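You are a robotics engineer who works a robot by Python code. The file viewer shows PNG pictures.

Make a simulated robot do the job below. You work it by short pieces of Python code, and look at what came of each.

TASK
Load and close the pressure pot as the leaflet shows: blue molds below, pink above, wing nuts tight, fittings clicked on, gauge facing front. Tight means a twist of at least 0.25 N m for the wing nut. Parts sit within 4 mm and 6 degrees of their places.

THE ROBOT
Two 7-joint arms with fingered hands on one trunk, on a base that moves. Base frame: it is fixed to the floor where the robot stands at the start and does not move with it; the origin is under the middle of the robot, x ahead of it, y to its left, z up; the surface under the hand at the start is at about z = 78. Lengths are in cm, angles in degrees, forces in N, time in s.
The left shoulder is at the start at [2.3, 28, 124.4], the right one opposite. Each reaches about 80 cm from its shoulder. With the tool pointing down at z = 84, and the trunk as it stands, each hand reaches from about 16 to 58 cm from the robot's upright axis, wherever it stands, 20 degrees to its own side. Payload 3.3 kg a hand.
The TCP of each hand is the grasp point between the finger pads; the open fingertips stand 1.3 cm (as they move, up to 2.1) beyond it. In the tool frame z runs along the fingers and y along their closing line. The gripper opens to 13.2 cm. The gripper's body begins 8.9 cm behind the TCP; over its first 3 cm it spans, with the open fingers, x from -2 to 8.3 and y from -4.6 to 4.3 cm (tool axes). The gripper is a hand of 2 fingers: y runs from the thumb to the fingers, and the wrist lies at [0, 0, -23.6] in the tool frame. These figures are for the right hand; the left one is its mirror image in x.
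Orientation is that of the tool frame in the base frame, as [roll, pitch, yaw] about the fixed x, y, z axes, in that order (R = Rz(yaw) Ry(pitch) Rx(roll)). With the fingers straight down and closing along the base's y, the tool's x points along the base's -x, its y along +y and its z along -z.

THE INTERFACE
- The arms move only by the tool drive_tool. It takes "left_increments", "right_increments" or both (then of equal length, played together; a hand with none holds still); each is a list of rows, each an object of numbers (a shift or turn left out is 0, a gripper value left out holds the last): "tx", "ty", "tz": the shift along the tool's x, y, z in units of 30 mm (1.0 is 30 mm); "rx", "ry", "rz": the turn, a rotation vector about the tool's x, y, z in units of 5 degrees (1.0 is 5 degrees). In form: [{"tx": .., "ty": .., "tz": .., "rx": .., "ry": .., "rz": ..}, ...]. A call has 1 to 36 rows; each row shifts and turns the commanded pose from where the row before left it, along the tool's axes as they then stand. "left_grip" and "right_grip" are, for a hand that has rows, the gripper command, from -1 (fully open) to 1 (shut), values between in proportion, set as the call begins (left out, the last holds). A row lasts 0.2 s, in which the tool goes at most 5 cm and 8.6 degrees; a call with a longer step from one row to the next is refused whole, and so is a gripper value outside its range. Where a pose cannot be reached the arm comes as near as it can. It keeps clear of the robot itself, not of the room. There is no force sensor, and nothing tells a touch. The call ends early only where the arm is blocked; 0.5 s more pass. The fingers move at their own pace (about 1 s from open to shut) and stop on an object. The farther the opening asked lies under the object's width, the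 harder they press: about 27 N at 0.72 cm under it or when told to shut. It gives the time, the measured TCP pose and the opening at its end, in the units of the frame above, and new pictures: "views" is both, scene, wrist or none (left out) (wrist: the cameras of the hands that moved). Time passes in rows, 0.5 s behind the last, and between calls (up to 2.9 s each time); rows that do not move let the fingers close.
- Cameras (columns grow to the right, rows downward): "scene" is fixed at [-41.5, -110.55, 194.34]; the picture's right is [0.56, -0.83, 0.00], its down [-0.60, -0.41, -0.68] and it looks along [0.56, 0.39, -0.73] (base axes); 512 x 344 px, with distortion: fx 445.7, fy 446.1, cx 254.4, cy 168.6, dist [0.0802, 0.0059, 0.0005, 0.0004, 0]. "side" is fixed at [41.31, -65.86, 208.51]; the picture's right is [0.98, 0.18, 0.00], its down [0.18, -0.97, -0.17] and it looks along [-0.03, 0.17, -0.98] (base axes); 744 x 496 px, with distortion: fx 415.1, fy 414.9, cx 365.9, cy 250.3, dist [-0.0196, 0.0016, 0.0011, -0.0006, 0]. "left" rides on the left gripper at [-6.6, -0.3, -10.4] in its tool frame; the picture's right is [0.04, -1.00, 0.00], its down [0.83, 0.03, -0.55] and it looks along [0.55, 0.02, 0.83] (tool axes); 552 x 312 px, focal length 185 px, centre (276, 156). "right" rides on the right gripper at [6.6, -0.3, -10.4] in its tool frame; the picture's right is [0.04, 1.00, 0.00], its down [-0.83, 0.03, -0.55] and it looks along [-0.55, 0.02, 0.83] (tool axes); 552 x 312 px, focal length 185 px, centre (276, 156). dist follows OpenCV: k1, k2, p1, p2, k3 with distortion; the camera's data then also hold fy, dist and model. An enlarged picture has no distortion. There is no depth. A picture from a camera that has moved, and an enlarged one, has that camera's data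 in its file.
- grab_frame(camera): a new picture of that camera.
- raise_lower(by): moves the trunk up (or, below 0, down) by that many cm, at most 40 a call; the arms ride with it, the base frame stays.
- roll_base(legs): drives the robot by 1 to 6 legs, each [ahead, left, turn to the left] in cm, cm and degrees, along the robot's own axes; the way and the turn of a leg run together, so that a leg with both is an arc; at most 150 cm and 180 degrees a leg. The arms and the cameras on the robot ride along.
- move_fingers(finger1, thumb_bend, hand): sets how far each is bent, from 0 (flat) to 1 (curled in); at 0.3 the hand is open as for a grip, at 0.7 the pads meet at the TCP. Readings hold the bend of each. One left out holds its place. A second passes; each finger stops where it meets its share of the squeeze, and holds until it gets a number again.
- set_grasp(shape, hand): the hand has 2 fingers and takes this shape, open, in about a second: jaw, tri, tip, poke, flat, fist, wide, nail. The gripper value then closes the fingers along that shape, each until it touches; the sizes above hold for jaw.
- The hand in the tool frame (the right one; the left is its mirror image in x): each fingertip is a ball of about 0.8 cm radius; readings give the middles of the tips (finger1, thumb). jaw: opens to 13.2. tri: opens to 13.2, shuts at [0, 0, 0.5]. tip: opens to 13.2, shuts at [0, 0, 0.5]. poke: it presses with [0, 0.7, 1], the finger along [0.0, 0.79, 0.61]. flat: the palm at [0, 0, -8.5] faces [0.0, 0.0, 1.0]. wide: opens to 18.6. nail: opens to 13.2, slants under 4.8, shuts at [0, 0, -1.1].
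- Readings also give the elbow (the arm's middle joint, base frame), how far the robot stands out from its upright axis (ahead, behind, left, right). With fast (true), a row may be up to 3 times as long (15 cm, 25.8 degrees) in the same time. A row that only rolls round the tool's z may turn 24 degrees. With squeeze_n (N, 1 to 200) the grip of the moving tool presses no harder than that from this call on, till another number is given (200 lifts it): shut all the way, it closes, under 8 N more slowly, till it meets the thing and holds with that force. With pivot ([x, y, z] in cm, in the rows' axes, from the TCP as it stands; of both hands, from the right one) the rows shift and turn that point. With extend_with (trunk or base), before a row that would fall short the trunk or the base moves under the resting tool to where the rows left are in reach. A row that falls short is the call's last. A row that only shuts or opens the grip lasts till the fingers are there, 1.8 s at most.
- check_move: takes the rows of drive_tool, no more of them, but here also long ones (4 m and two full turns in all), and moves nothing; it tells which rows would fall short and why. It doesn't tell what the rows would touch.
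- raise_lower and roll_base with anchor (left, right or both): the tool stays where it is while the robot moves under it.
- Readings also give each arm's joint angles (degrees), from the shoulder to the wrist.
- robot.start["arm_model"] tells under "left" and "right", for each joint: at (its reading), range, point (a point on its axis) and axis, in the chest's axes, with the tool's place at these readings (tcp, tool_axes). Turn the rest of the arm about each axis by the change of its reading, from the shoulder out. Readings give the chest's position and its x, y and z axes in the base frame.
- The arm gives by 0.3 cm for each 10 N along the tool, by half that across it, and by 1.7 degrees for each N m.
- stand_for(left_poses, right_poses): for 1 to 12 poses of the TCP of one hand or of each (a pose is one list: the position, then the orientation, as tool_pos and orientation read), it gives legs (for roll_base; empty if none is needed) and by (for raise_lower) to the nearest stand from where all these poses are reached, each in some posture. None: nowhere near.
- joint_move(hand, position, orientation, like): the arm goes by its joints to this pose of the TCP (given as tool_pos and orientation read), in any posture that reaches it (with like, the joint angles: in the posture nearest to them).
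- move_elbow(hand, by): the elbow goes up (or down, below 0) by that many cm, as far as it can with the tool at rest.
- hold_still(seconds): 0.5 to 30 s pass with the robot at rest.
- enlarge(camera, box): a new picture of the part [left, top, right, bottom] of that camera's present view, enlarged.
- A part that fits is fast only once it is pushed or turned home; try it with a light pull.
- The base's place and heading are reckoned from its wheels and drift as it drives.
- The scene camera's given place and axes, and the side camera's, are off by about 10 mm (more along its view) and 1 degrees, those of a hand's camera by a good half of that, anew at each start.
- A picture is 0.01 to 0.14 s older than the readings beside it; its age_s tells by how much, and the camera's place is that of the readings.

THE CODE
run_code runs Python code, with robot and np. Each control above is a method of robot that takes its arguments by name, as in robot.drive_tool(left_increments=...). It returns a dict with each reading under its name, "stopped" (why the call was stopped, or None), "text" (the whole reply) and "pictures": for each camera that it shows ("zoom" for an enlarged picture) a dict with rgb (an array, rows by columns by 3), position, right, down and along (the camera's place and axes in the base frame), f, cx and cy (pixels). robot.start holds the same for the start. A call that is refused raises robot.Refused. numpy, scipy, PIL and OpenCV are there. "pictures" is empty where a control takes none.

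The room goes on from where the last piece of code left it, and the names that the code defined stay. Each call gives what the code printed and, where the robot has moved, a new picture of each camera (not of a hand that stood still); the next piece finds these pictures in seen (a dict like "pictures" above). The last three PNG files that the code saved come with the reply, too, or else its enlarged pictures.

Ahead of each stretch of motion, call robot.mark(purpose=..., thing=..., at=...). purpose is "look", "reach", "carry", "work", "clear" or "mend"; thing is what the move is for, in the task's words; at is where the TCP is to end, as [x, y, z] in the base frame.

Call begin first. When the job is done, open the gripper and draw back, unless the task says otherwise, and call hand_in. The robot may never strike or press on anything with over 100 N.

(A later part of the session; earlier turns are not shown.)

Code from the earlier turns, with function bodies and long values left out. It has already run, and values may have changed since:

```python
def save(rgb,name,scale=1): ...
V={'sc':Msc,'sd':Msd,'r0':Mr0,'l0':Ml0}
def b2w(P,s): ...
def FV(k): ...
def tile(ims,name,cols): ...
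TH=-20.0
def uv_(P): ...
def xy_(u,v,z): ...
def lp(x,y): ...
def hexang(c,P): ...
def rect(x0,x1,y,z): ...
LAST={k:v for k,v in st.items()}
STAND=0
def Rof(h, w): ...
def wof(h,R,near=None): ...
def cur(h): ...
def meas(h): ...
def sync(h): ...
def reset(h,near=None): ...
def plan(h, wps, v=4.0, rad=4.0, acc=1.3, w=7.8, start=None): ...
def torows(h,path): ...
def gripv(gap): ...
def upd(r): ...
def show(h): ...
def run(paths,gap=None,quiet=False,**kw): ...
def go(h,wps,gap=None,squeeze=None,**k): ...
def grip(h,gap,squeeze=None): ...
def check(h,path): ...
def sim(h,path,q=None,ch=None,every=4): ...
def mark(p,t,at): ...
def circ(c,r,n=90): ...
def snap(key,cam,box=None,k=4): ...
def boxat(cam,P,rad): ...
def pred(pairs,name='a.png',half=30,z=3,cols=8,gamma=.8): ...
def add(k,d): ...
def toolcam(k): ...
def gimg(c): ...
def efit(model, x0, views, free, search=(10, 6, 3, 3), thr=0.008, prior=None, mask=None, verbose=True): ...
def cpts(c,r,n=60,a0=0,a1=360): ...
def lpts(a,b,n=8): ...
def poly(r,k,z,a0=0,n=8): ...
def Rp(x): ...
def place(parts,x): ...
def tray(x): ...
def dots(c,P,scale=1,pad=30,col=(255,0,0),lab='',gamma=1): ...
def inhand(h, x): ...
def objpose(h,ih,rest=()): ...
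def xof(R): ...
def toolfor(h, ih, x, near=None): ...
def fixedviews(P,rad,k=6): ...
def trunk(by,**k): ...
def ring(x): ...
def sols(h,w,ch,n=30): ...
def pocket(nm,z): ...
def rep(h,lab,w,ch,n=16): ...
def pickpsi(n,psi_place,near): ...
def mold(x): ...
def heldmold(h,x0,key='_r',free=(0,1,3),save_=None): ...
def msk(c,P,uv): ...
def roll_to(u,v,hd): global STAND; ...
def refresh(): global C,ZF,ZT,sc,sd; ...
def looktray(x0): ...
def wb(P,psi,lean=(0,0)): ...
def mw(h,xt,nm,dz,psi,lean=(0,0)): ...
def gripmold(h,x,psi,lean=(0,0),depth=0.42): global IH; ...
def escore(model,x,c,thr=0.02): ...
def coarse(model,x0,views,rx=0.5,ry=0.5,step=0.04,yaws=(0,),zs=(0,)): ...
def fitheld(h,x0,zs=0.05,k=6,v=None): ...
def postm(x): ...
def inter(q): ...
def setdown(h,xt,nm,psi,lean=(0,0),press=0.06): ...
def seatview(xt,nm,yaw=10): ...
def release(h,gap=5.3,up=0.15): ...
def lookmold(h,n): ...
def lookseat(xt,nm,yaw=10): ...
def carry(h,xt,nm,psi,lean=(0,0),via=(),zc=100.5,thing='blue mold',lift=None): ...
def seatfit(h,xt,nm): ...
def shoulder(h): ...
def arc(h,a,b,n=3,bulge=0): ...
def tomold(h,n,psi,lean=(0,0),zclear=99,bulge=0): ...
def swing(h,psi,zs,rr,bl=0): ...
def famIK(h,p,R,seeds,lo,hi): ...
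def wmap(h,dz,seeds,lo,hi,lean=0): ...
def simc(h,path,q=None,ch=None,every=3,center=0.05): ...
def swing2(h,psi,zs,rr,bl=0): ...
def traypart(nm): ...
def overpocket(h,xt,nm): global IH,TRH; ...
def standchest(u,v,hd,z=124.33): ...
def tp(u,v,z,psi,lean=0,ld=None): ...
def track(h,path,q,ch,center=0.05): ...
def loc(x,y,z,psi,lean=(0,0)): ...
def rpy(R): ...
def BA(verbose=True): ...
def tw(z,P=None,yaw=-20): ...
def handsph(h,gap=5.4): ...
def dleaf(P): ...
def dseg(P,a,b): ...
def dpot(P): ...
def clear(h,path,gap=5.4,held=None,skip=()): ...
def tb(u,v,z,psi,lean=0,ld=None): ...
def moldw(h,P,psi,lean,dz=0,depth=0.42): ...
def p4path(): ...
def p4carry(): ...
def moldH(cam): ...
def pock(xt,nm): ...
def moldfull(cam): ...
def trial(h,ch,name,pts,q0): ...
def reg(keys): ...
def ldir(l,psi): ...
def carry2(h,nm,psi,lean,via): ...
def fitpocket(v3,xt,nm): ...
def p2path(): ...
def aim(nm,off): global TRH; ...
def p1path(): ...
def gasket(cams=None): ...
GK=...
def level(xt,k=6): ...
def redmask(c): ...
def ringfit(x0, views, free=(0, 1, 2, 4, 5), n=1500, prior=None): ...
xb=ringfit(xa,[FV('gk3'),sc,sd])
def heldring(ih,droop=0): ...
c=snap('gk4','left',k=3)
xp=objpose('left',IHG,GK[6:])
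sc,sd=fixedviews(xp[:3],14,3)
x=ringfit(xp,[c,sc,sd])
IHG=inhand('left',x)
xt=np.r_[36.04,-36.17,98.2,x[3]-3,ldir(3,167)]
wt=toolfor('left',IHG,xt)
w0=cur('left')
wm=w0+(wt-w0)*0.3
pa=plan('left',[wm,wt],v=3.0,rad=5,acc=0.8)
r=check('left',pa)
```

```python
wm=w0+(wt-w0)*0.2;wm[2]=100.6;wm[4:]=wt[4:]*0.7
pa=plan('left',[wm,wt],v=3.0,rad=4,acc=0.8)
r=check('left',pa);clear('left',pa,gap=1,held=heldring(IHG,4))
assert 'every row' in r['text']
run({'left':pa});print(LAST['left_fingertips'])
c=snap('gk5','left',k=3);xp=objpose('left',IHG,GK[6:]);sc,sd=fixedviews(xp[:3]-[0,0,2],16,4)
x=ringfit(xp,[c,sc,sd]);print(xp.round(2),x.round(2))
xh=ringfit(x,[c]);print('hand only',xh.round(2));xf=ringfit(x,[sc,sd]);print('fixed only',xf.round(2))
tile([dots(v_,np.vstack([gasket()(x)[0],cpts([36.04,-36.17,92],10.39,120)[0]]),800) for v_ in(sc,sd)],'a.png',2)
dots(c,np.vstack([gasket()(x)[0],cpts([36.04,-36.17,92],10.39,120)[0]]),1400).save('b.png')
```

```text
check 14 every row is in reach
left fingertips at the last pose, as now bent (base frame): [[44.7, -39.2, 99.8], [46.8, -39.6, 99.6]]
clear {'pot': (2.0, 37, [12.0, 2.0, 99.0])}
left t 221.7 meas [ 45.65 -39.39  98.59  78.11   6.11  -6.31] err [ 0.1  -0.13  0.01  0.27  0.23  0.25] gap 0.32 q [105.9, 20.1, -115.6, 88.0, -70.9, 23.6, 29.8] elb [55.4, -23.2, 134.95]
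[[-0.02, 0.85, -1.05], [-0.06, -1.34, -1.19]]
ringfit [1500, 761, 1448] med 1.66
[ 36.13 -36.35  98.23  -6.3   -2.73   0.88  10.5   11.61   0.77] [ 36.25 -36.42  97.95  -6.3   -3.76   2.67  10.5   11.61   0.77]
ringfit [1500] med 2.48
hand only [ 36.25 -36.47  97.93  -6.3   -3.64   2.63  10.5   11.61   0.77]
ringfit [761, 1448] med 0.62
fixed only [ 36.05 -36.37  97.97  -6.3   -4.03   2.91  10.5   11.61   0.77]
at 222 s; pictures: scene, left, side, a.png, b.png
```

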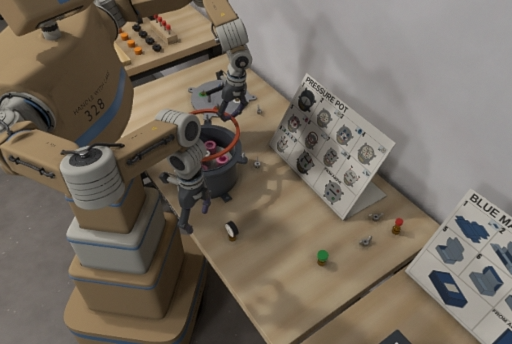

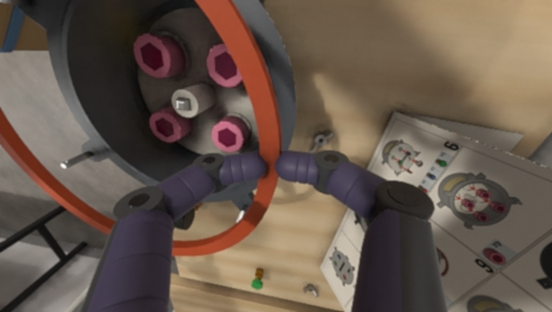

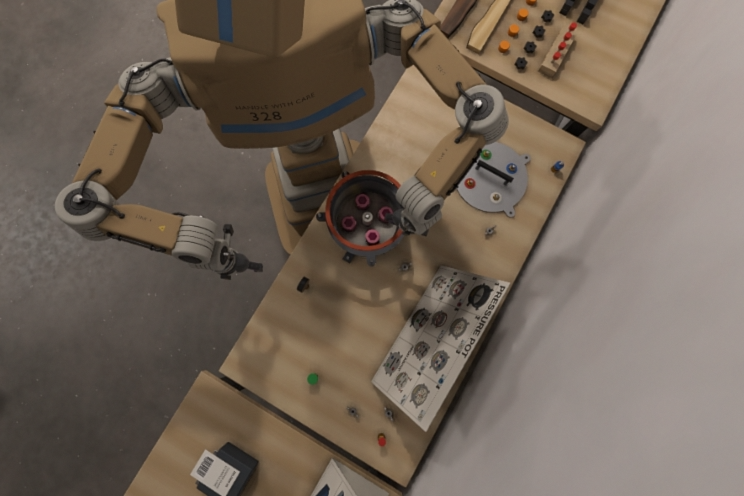

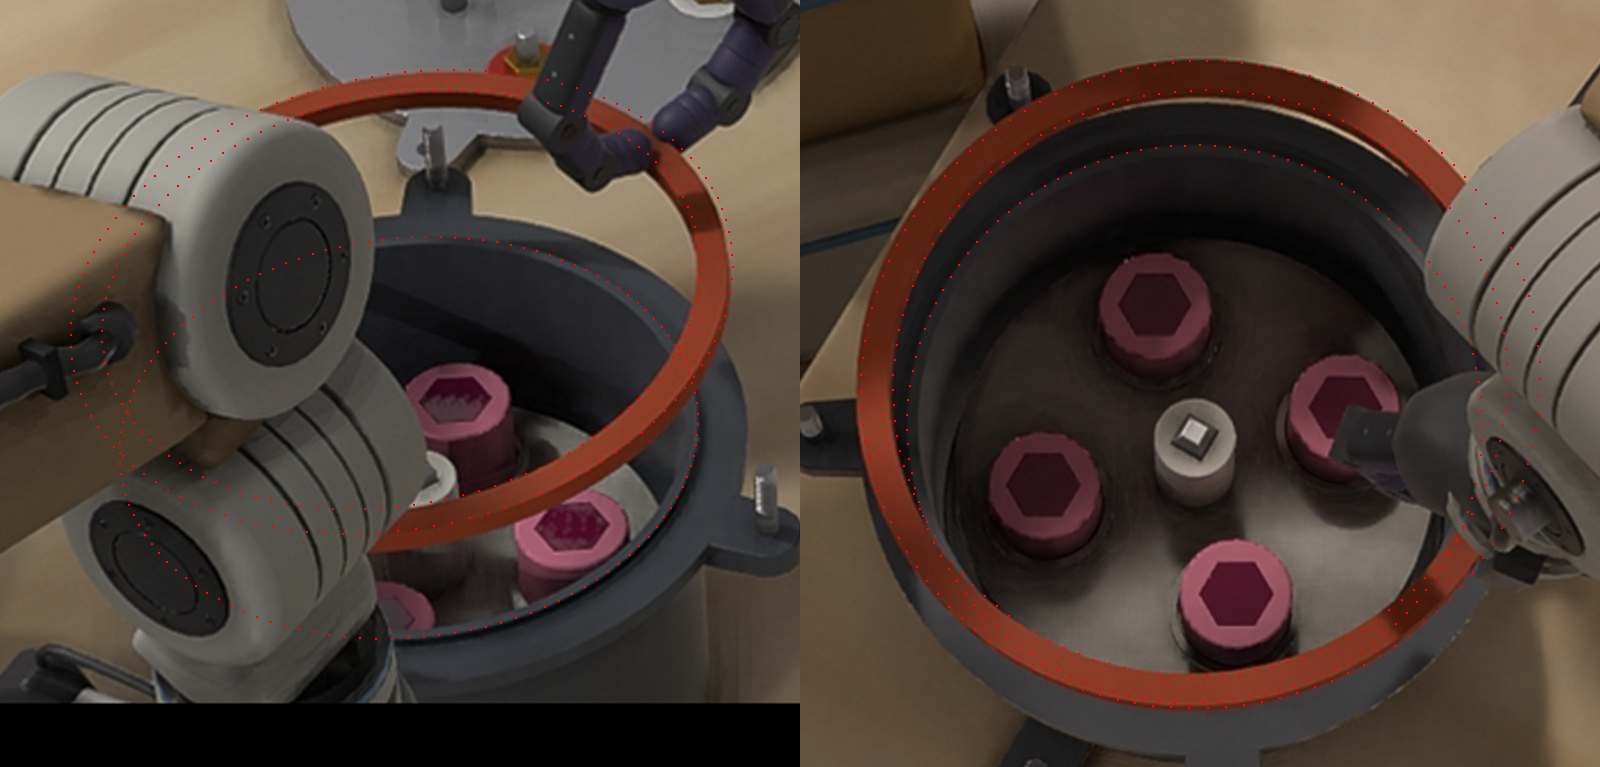

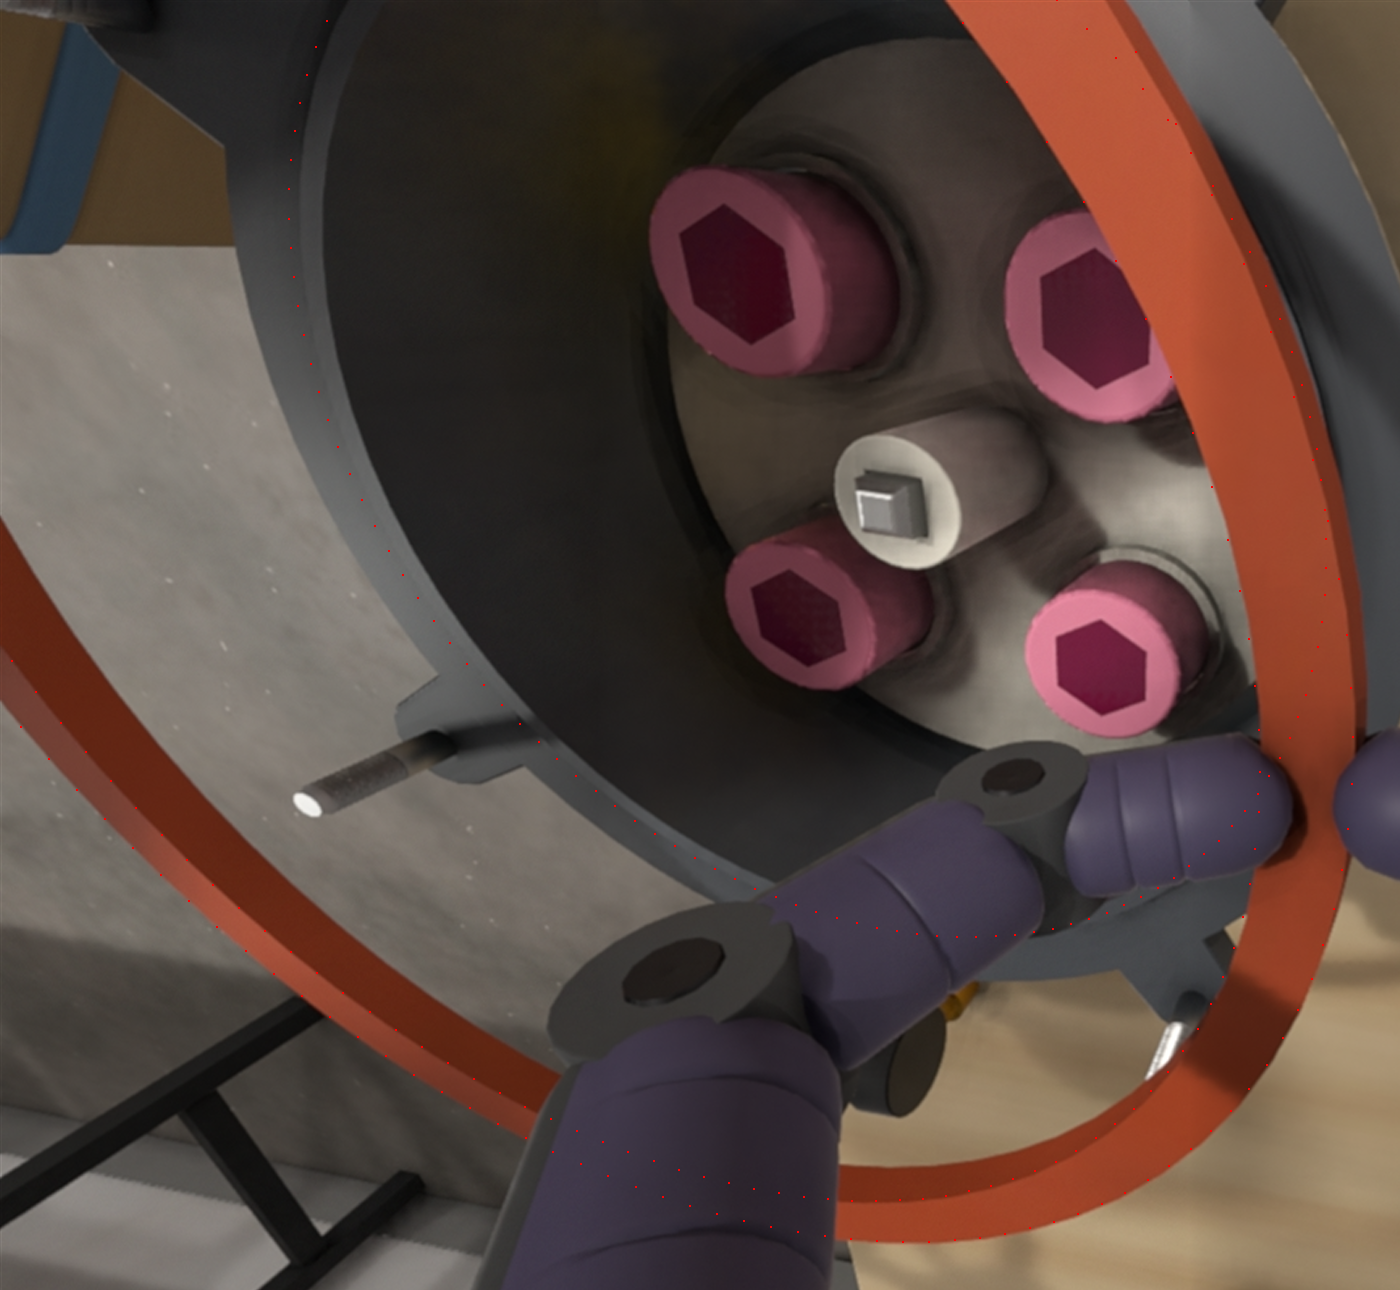

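```python
PC=np.array([36.04,-36.17])
xm=x.copy();xm[:2]=xf[:2];IHG=inhand('left',xm);print(IHG[0].round(2))
sync('left')
far=np.radians(163);fd=np.array([np.cos(far),np.sin(far)])
xt=np.r_[PC+0.35*fd,92.3,xm[3],ldir(4,163)]
wt=toolfor('left',IHG,xt);print(cur('left').round(2),wt.round(2))
pa=plan('left',[(wt+[0,0,1.2,0,0,0],1.8),(wt,0.6)],rad=0.8,acc=0.8)
r=check('left',pa);assert 'every row' in r['text']
run({'left':pa})
def gk_look(key,ih):
    c=snap(key,'left',k=4);xp=objpose('left',ih,GK[6:]);sc,sd=fixedviews(np.r_[PC,92],14,6)
    xf=ringfit(xp,[sc,sd]);xh=ringfit(xf,[c]);print('pred',xp[:6].round(2),'\nfixed',xf[:6].round(2),'\nhand',xh[:6].round(2))
    P=place([cpts([0,0,0],11.05,72)],xf)[0];print('bottom z',P[:,2].min().round(2),P[:,2].max().round(2),'offset',(xf[:2]-PC).round(2))
    tile([dots(v_,cpts([36.04,-36.17,92],12.5,4,20,380)[0],900,pad=150,gamma=.7) for v_ in(sc,sd)],'a.png',2)
    im=c['rgb'][:,:1400];save((255*(im/255.)**.7),'b.png',1);return xf,xh,c,sc,sd
xf,xh,c,sc,sd=gk_look('gk6',IHG)
```

```text
[-0.79 10.81  2.1 ]
[ 45.65 -39.39  98.59  78.11   6.11  -6.31] [ 45.31 -39.1   92.87  78.25   6.05  -7.8 ]
check 6 every row is in reach
left fingertips at the last pose, as now bent (base frame): [[44.4, -38.9, 94.1], [46.5, -39.4, 93.9]]
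left t 223.2 meas [ 45.01 -38.86  92.84  78.23   6.1   -7.83] err [-0.3   0.24 -0.03 -0.02  0.05 -0.03] gap 0.32 q [98.3, 17.7, -117.9, 83.5, -67.4, 19.7, 28.5] elb [54.9, -24.84, 131.04]
ringfit [1073, 1500] med 0.37
ringfit [1500] med 2.64
pred [ 35.41 -35.83  92.28  -6.32  -3.77   1.14] 
fixed [ 35.63 -35.98  92.39  -6.32  -3.13   0.95] 
hand [ 35.73 -35.93  92.67  -6.32  -3.48   0.67]
bottom z 91.76 93.02 offset [-0.41  0.19]
at 223 s; pictures: scene, left, side, a.png, b.png
```

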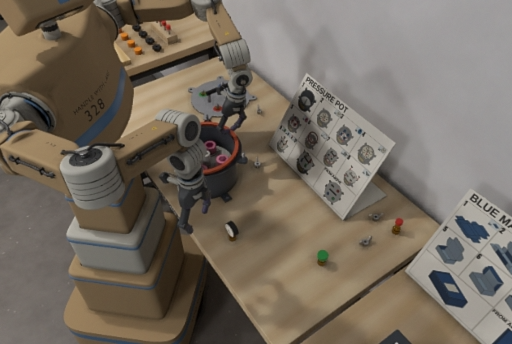

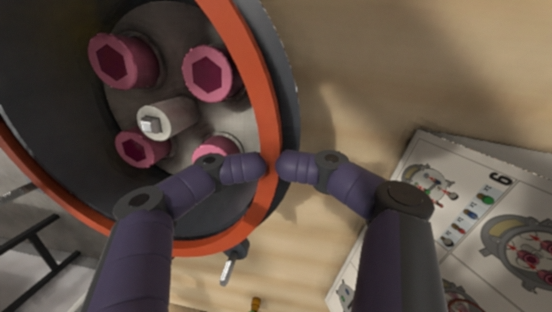

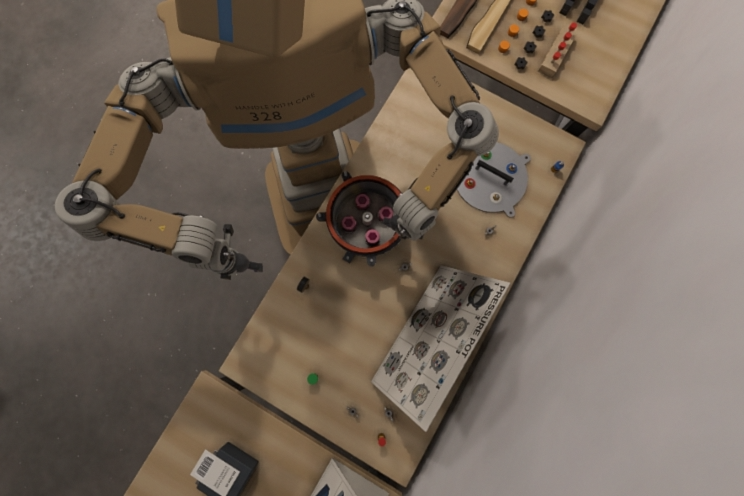

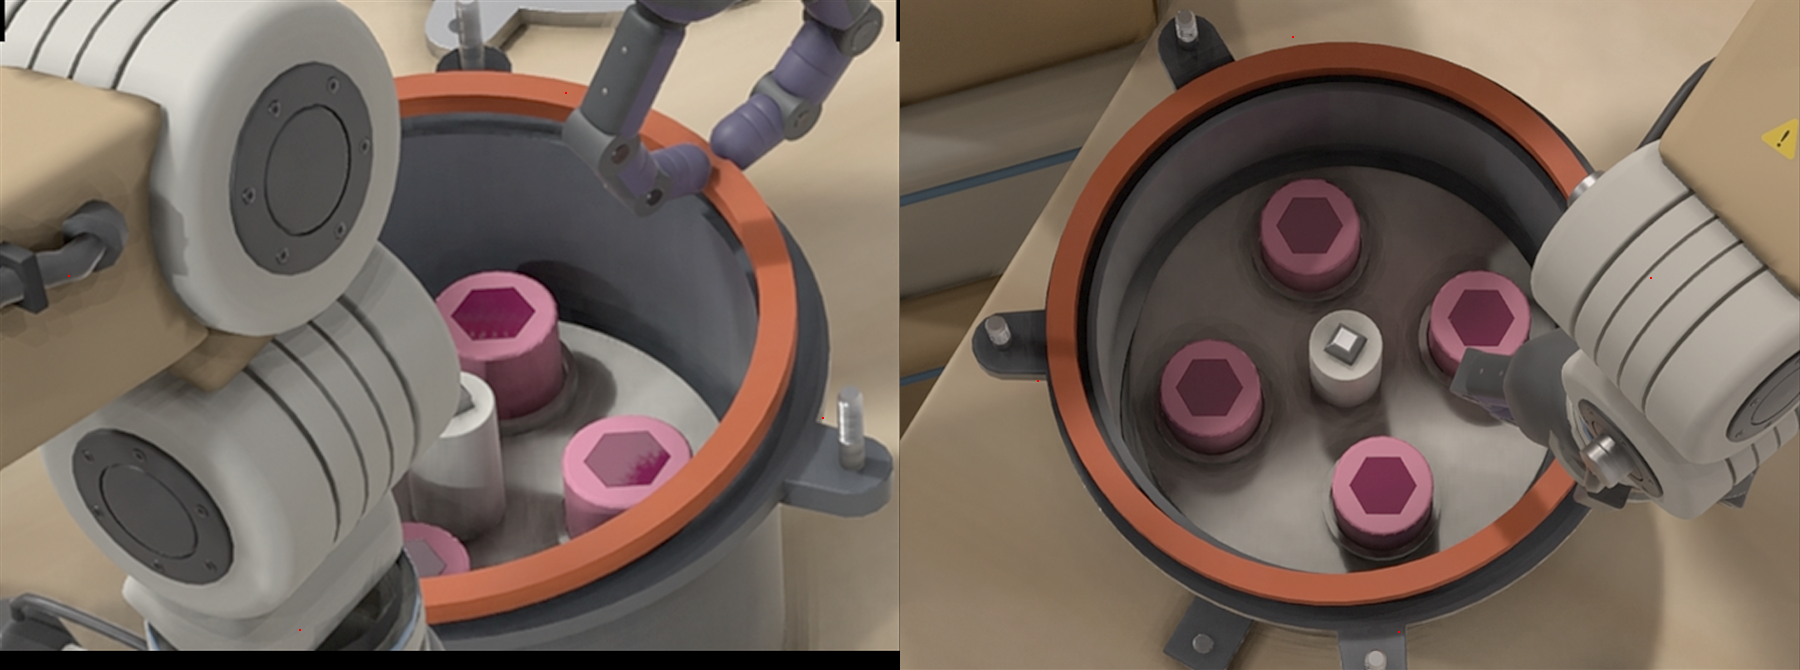

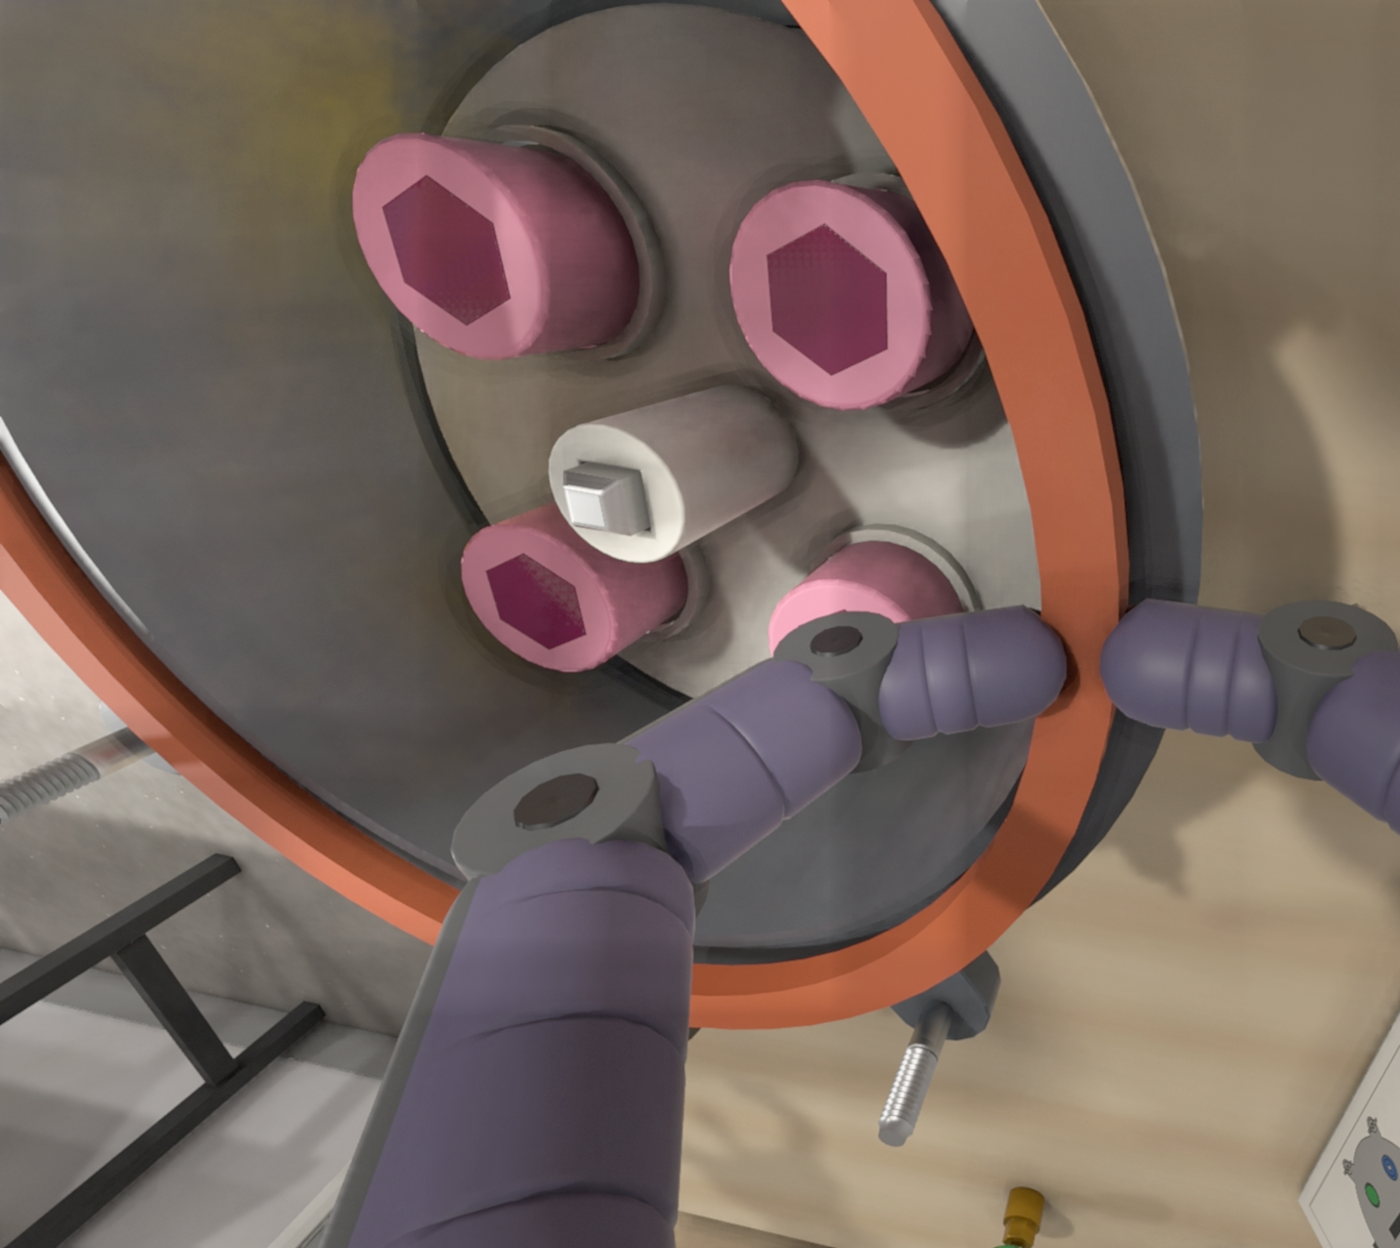

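```python
w=cur('left');d=np.r_[-fd*0.58,0,0,0,0]
pa=plan('left',[(w+d*0.3+[0,0,-0.3,0,0,0],0.3),(w+d+[0,0,-0.4,0,0,0],0.3),(w+d+[0,0,-0.75,0,0,0],0.3)],rad=0.15)
run({'left':pa});print(len(pa),LAST['left_fingertips'])
xf,xh,c,sc,sd=gk_look('gk7',IHG)
```

```text
left t 224.5 meas [ 45.79 -39.19  92.24  78.23   6.2   -7.85] err [-0.07  0.07  0.12 -0.02  0.15 -0.05] gap 0.27 q [97.5, 17.6, -118.6, 81.6, -66.8, 19.8, 26.9] elb [54.88, -24.68, 130.46]
4 [[-0.02, 0.85, -1.05], [0.0, -1.3, -1.12]]
ringfit [1071, 1500] med 0.34
ringfit [1500] med 2.34
pred [ 36.19 -36.16  91.7   -6.31  -3.67   1.12] 
fixed [ 36.16 -36.17  92.05  -6.31  -1.27   0.59] 
hand [ 36.25 -36.15  92.23  -6.31  -1.04   0.17]
bottom z 91.78 92.31 offset [0.12 0.  ]
at 224 s; pictures: scene, left, side, a.png, b.png
```

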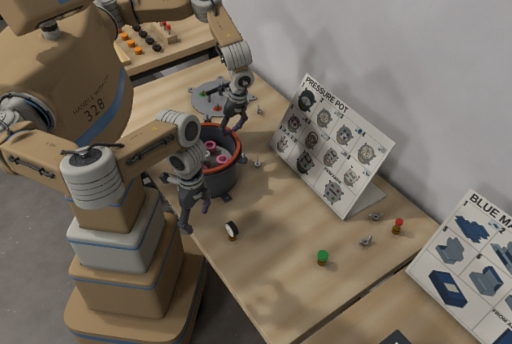

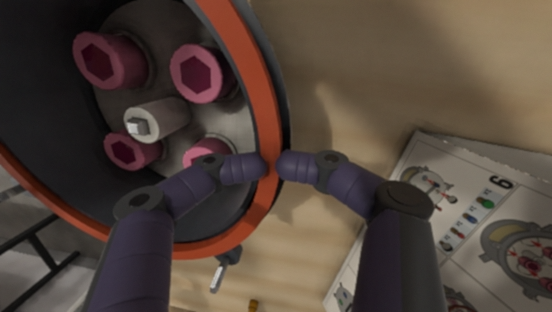

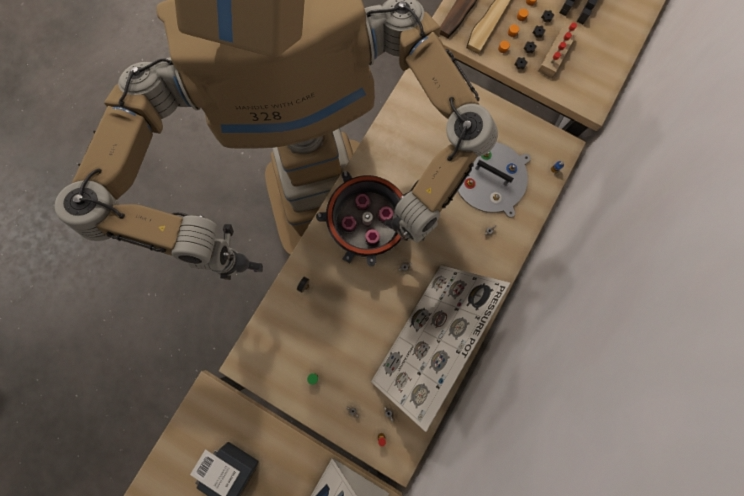

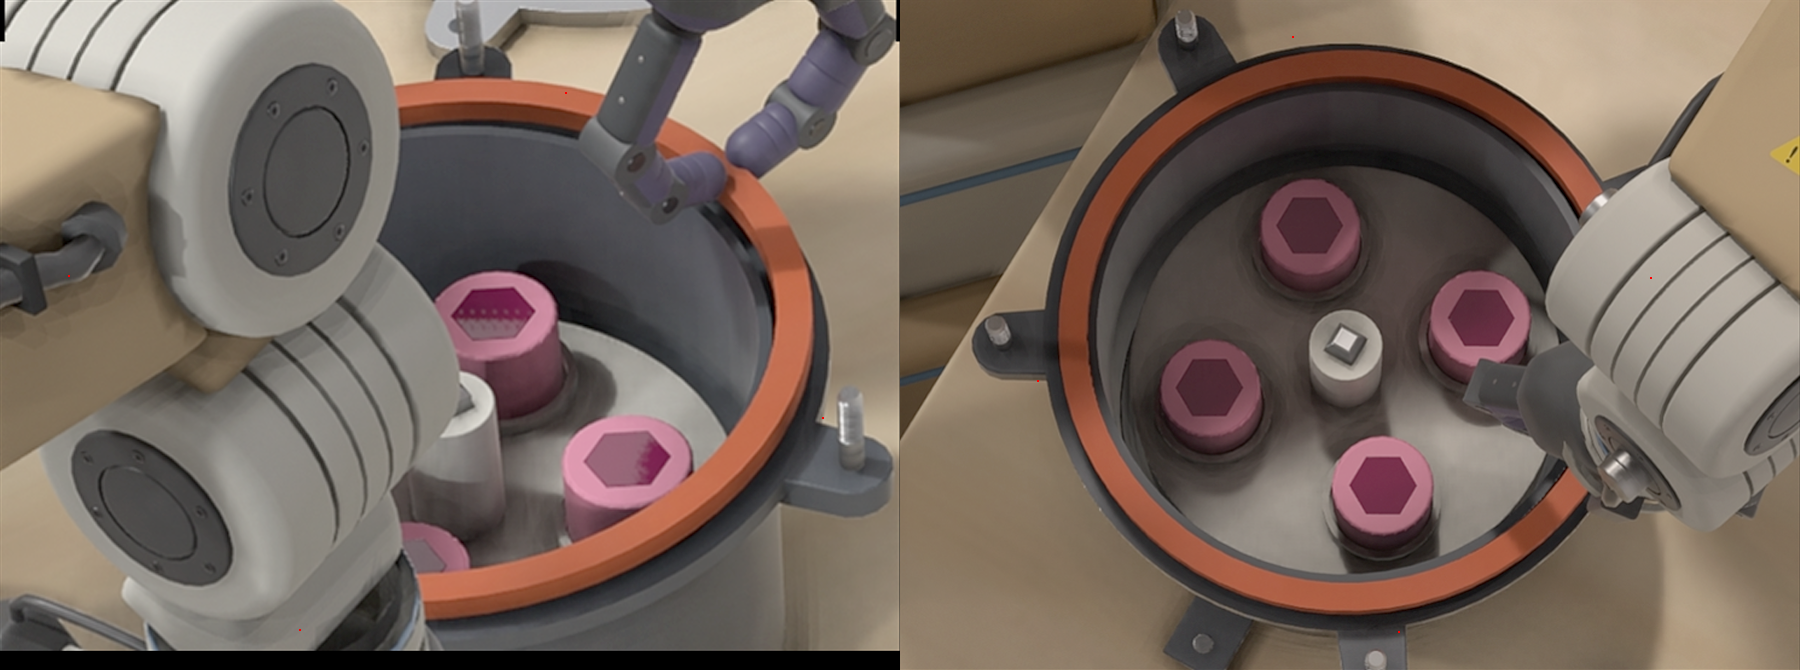

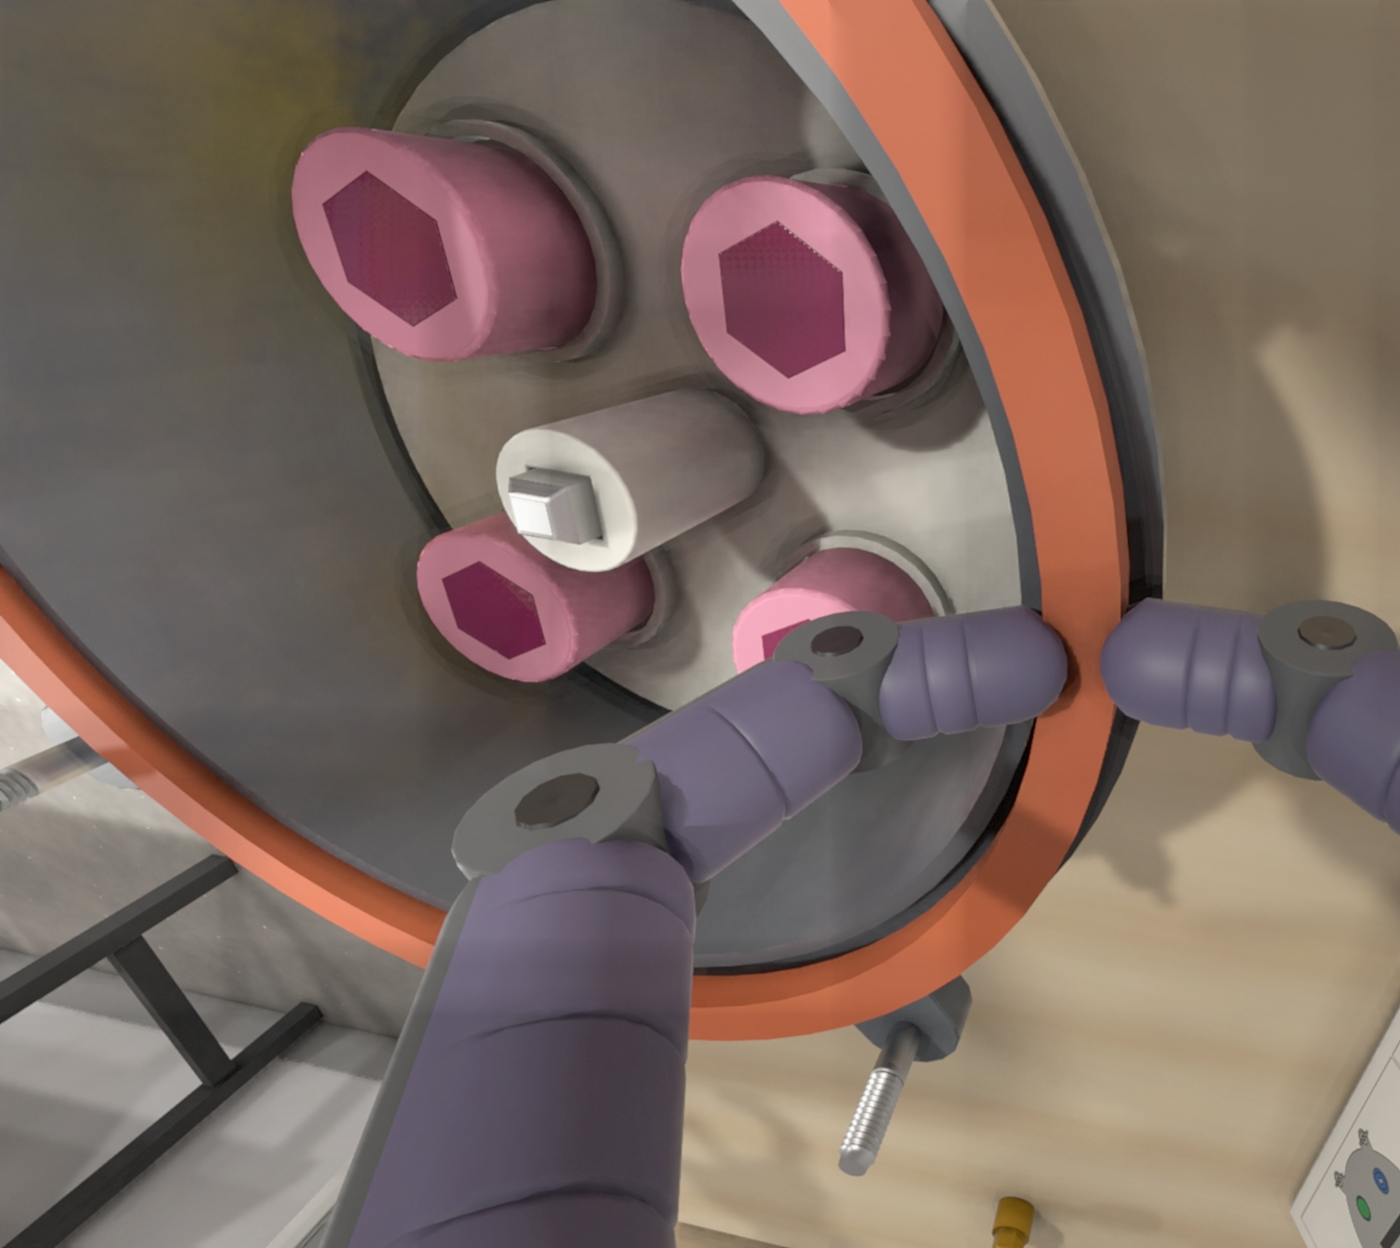

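```python
w=cur('left');d=np.r_[fd*0.06,0,0,0,0]
run({'left':np.array([w+d*0.5+[0,0,-0.2,0,0,0],w+d+[0,0,-0.4,0,0,0]])})
c=snap('_h','left',k=2);sc,sd=fixedviews(np.r_[PC,92],14,4);xq=ringfit(xf,[sc,sd]);P=place([cpts([0,0,0],11.05,72)],xq)[0];print('bottom z',P[:,2].min().round(2),P[:,2].max().round(2),'offset',(xq[:2]-PC).round(2))
if P[:,2].max()<92.12 and np.linalg.norm(xq[:2]-PC)<0.18:
    mark('clear','gasket',cur('left')+[0,0,4,0,0,0])
    grip('left',2.6)
xf,xh,c,sc,sd=gk_look('gk8',IHG)
```

```text
left t 225.4 meas [ 45.65 -39.22  91.76  78.23   6.2   -7.85] err [-0.15  0.03  0.04 -0.02  0.15 -0.05] gap 0.26 q [96.9, 17.4, -118.8, 81.2, -66.5, 19.4, 26.8] elb [54.86, -24.94, 130.26]
ringfit [778, 1415] med 0.62
bottom z 91.77 91.98 offset [0.08 0.  ]
left t 226.6 meas [ 45.66 -39.09  91.73  78.33   6.21  -7.84] err [-0.14  0.16  0.01  0.08  0.17 -0.04] gap 2.48 q [96.9, 17.6, -118.7, 81.4, -66.5, 19.4, 26.8] elb [54.86, -24.94, 130.26]
 tips [[-0.03, 2.12, -1.18], [-0.02, -2.14, -1.09]] bend [0.67, 0.52]
ringfit [1033, 1500] med 0.51
ringfit [1500] med 1.83
pred [ 36.05 -36.08  91.19  -6.21  -3.67   1.12] 
fixed [ 36.15 -36.18  91.7   -6.21  -0.09  -0.48] 
hand [ 36.27 -36.24  91.54  -6.21  -0.08   0.27]
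bottom z 91.6 91.79 offset [ 0.11 -0.01]
at 227 s; pictures: scene, left, side, a.png, b.png
```

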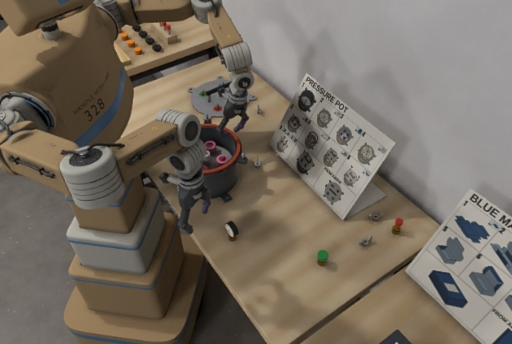

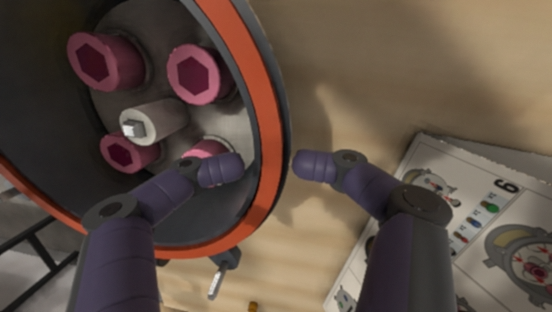

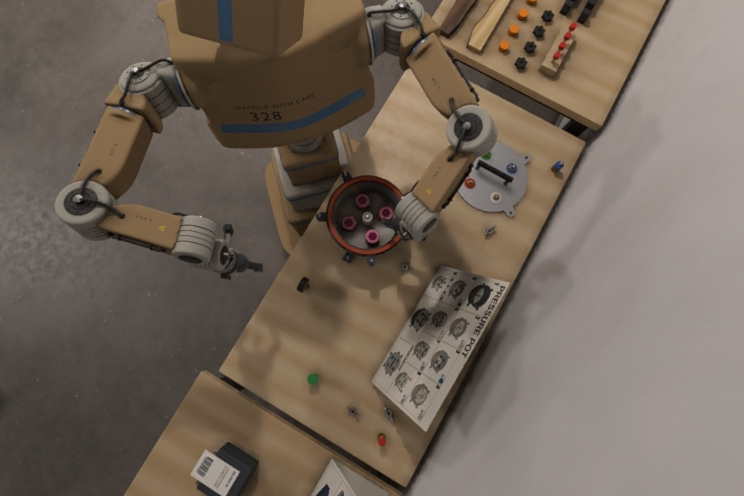

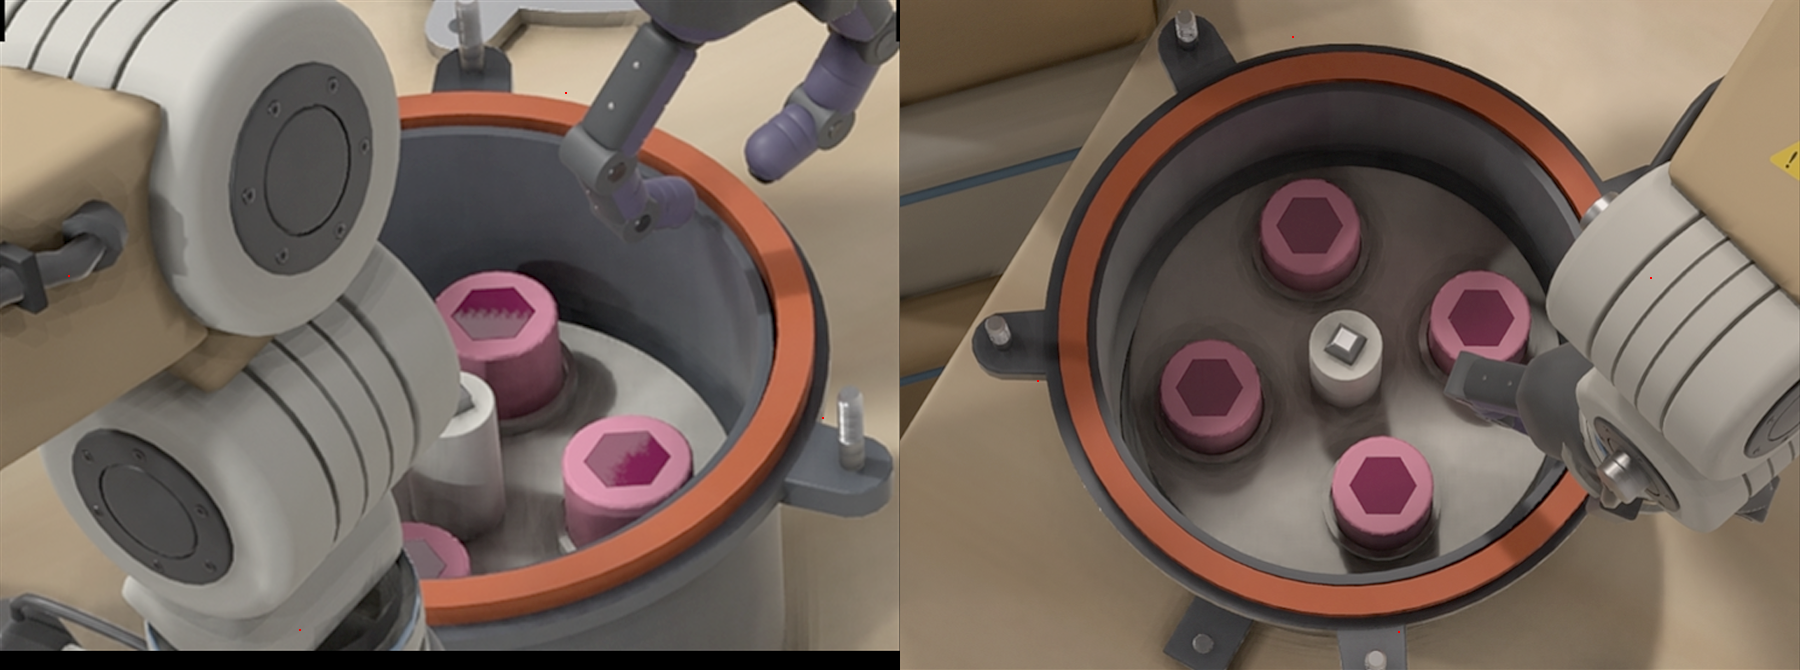

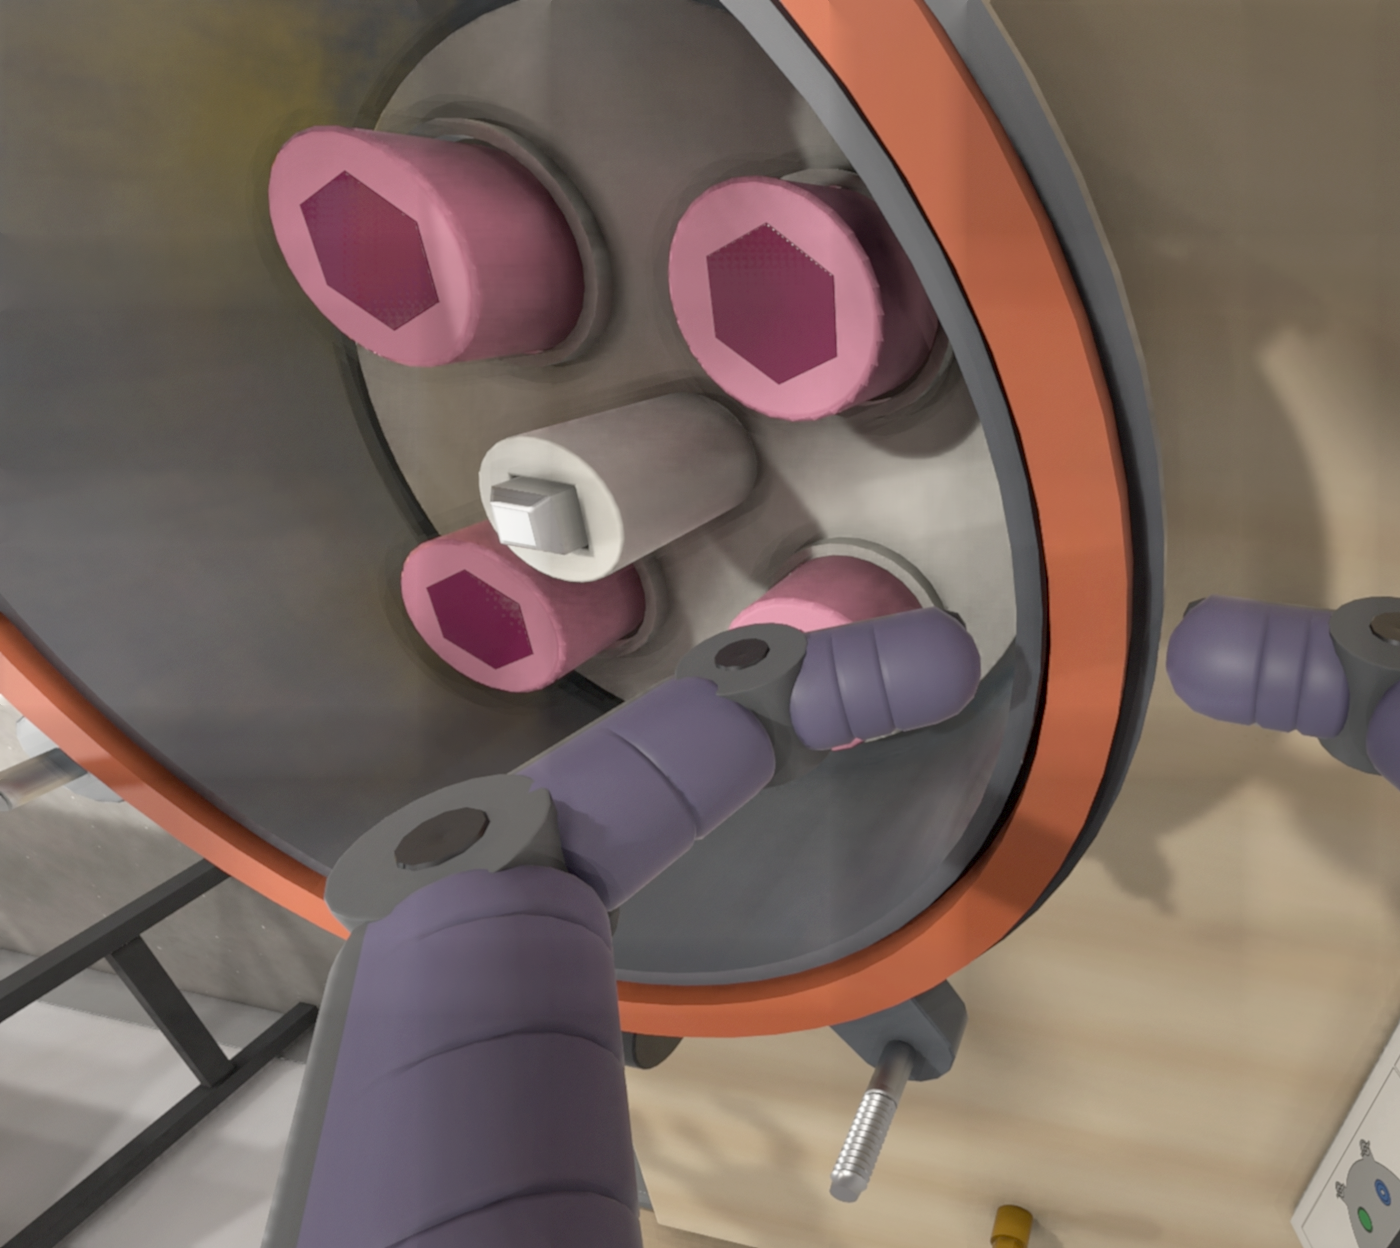

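```python
LC0=xy_(26.9,34.8,78.88)
sc,sd=fixedviews(LC0,16,6);V['lid_sc']=V['_sc'];V['lid_sd']=V['_sd']
HOLES={'g':(-7.32,11.72),'b':(7.32,11.72),'w':(11.3,-7.92),'r':(-11.3,-7.92)}
NIP={'g':(-4.82,5.8),'b':(4.82,5.8),'w':(4.82,-5.8),'r':(-4.82,-5.8)}
def lidm(cams=None,what='drhb'):
    def f(x): # x,y,z(top face),yaw,lx,ly, R, hole r, bar z, bar r, bar half length
        parts=[]
        if 'r' in what:
            for a0,a1 in((-27,50),(66,114),(130,207),(223,317)): parts.append(cpts([0,0,0],x[6],int((a1-a0)/3),a0,a1))
        if 'h' in what:
            for k,(a,b) in HOLES.items(): parts.append(cpts([a,b,0],x[7],16))
        if 'd' in what:
            for k,(a,b) in NIP.items(): parts.append(cpts([a,b,0.03],x[11],24))
        return place(parts,x)
    return f
LID=np.r_[LC0,TH,0,0,12.2,0.48,4.0,0.9,6.3,1.7]
vs=[FV('gk1'),FV('gk2'),FV('gk4'),sc,sd]
tile([dots(v_,lidm()(LID)[0],900,gamma=.8) for v_ in(vs[0],vs[2],sc,sd)],'a.png',2)
```

```text
at 227 s; pictures: a.png
```

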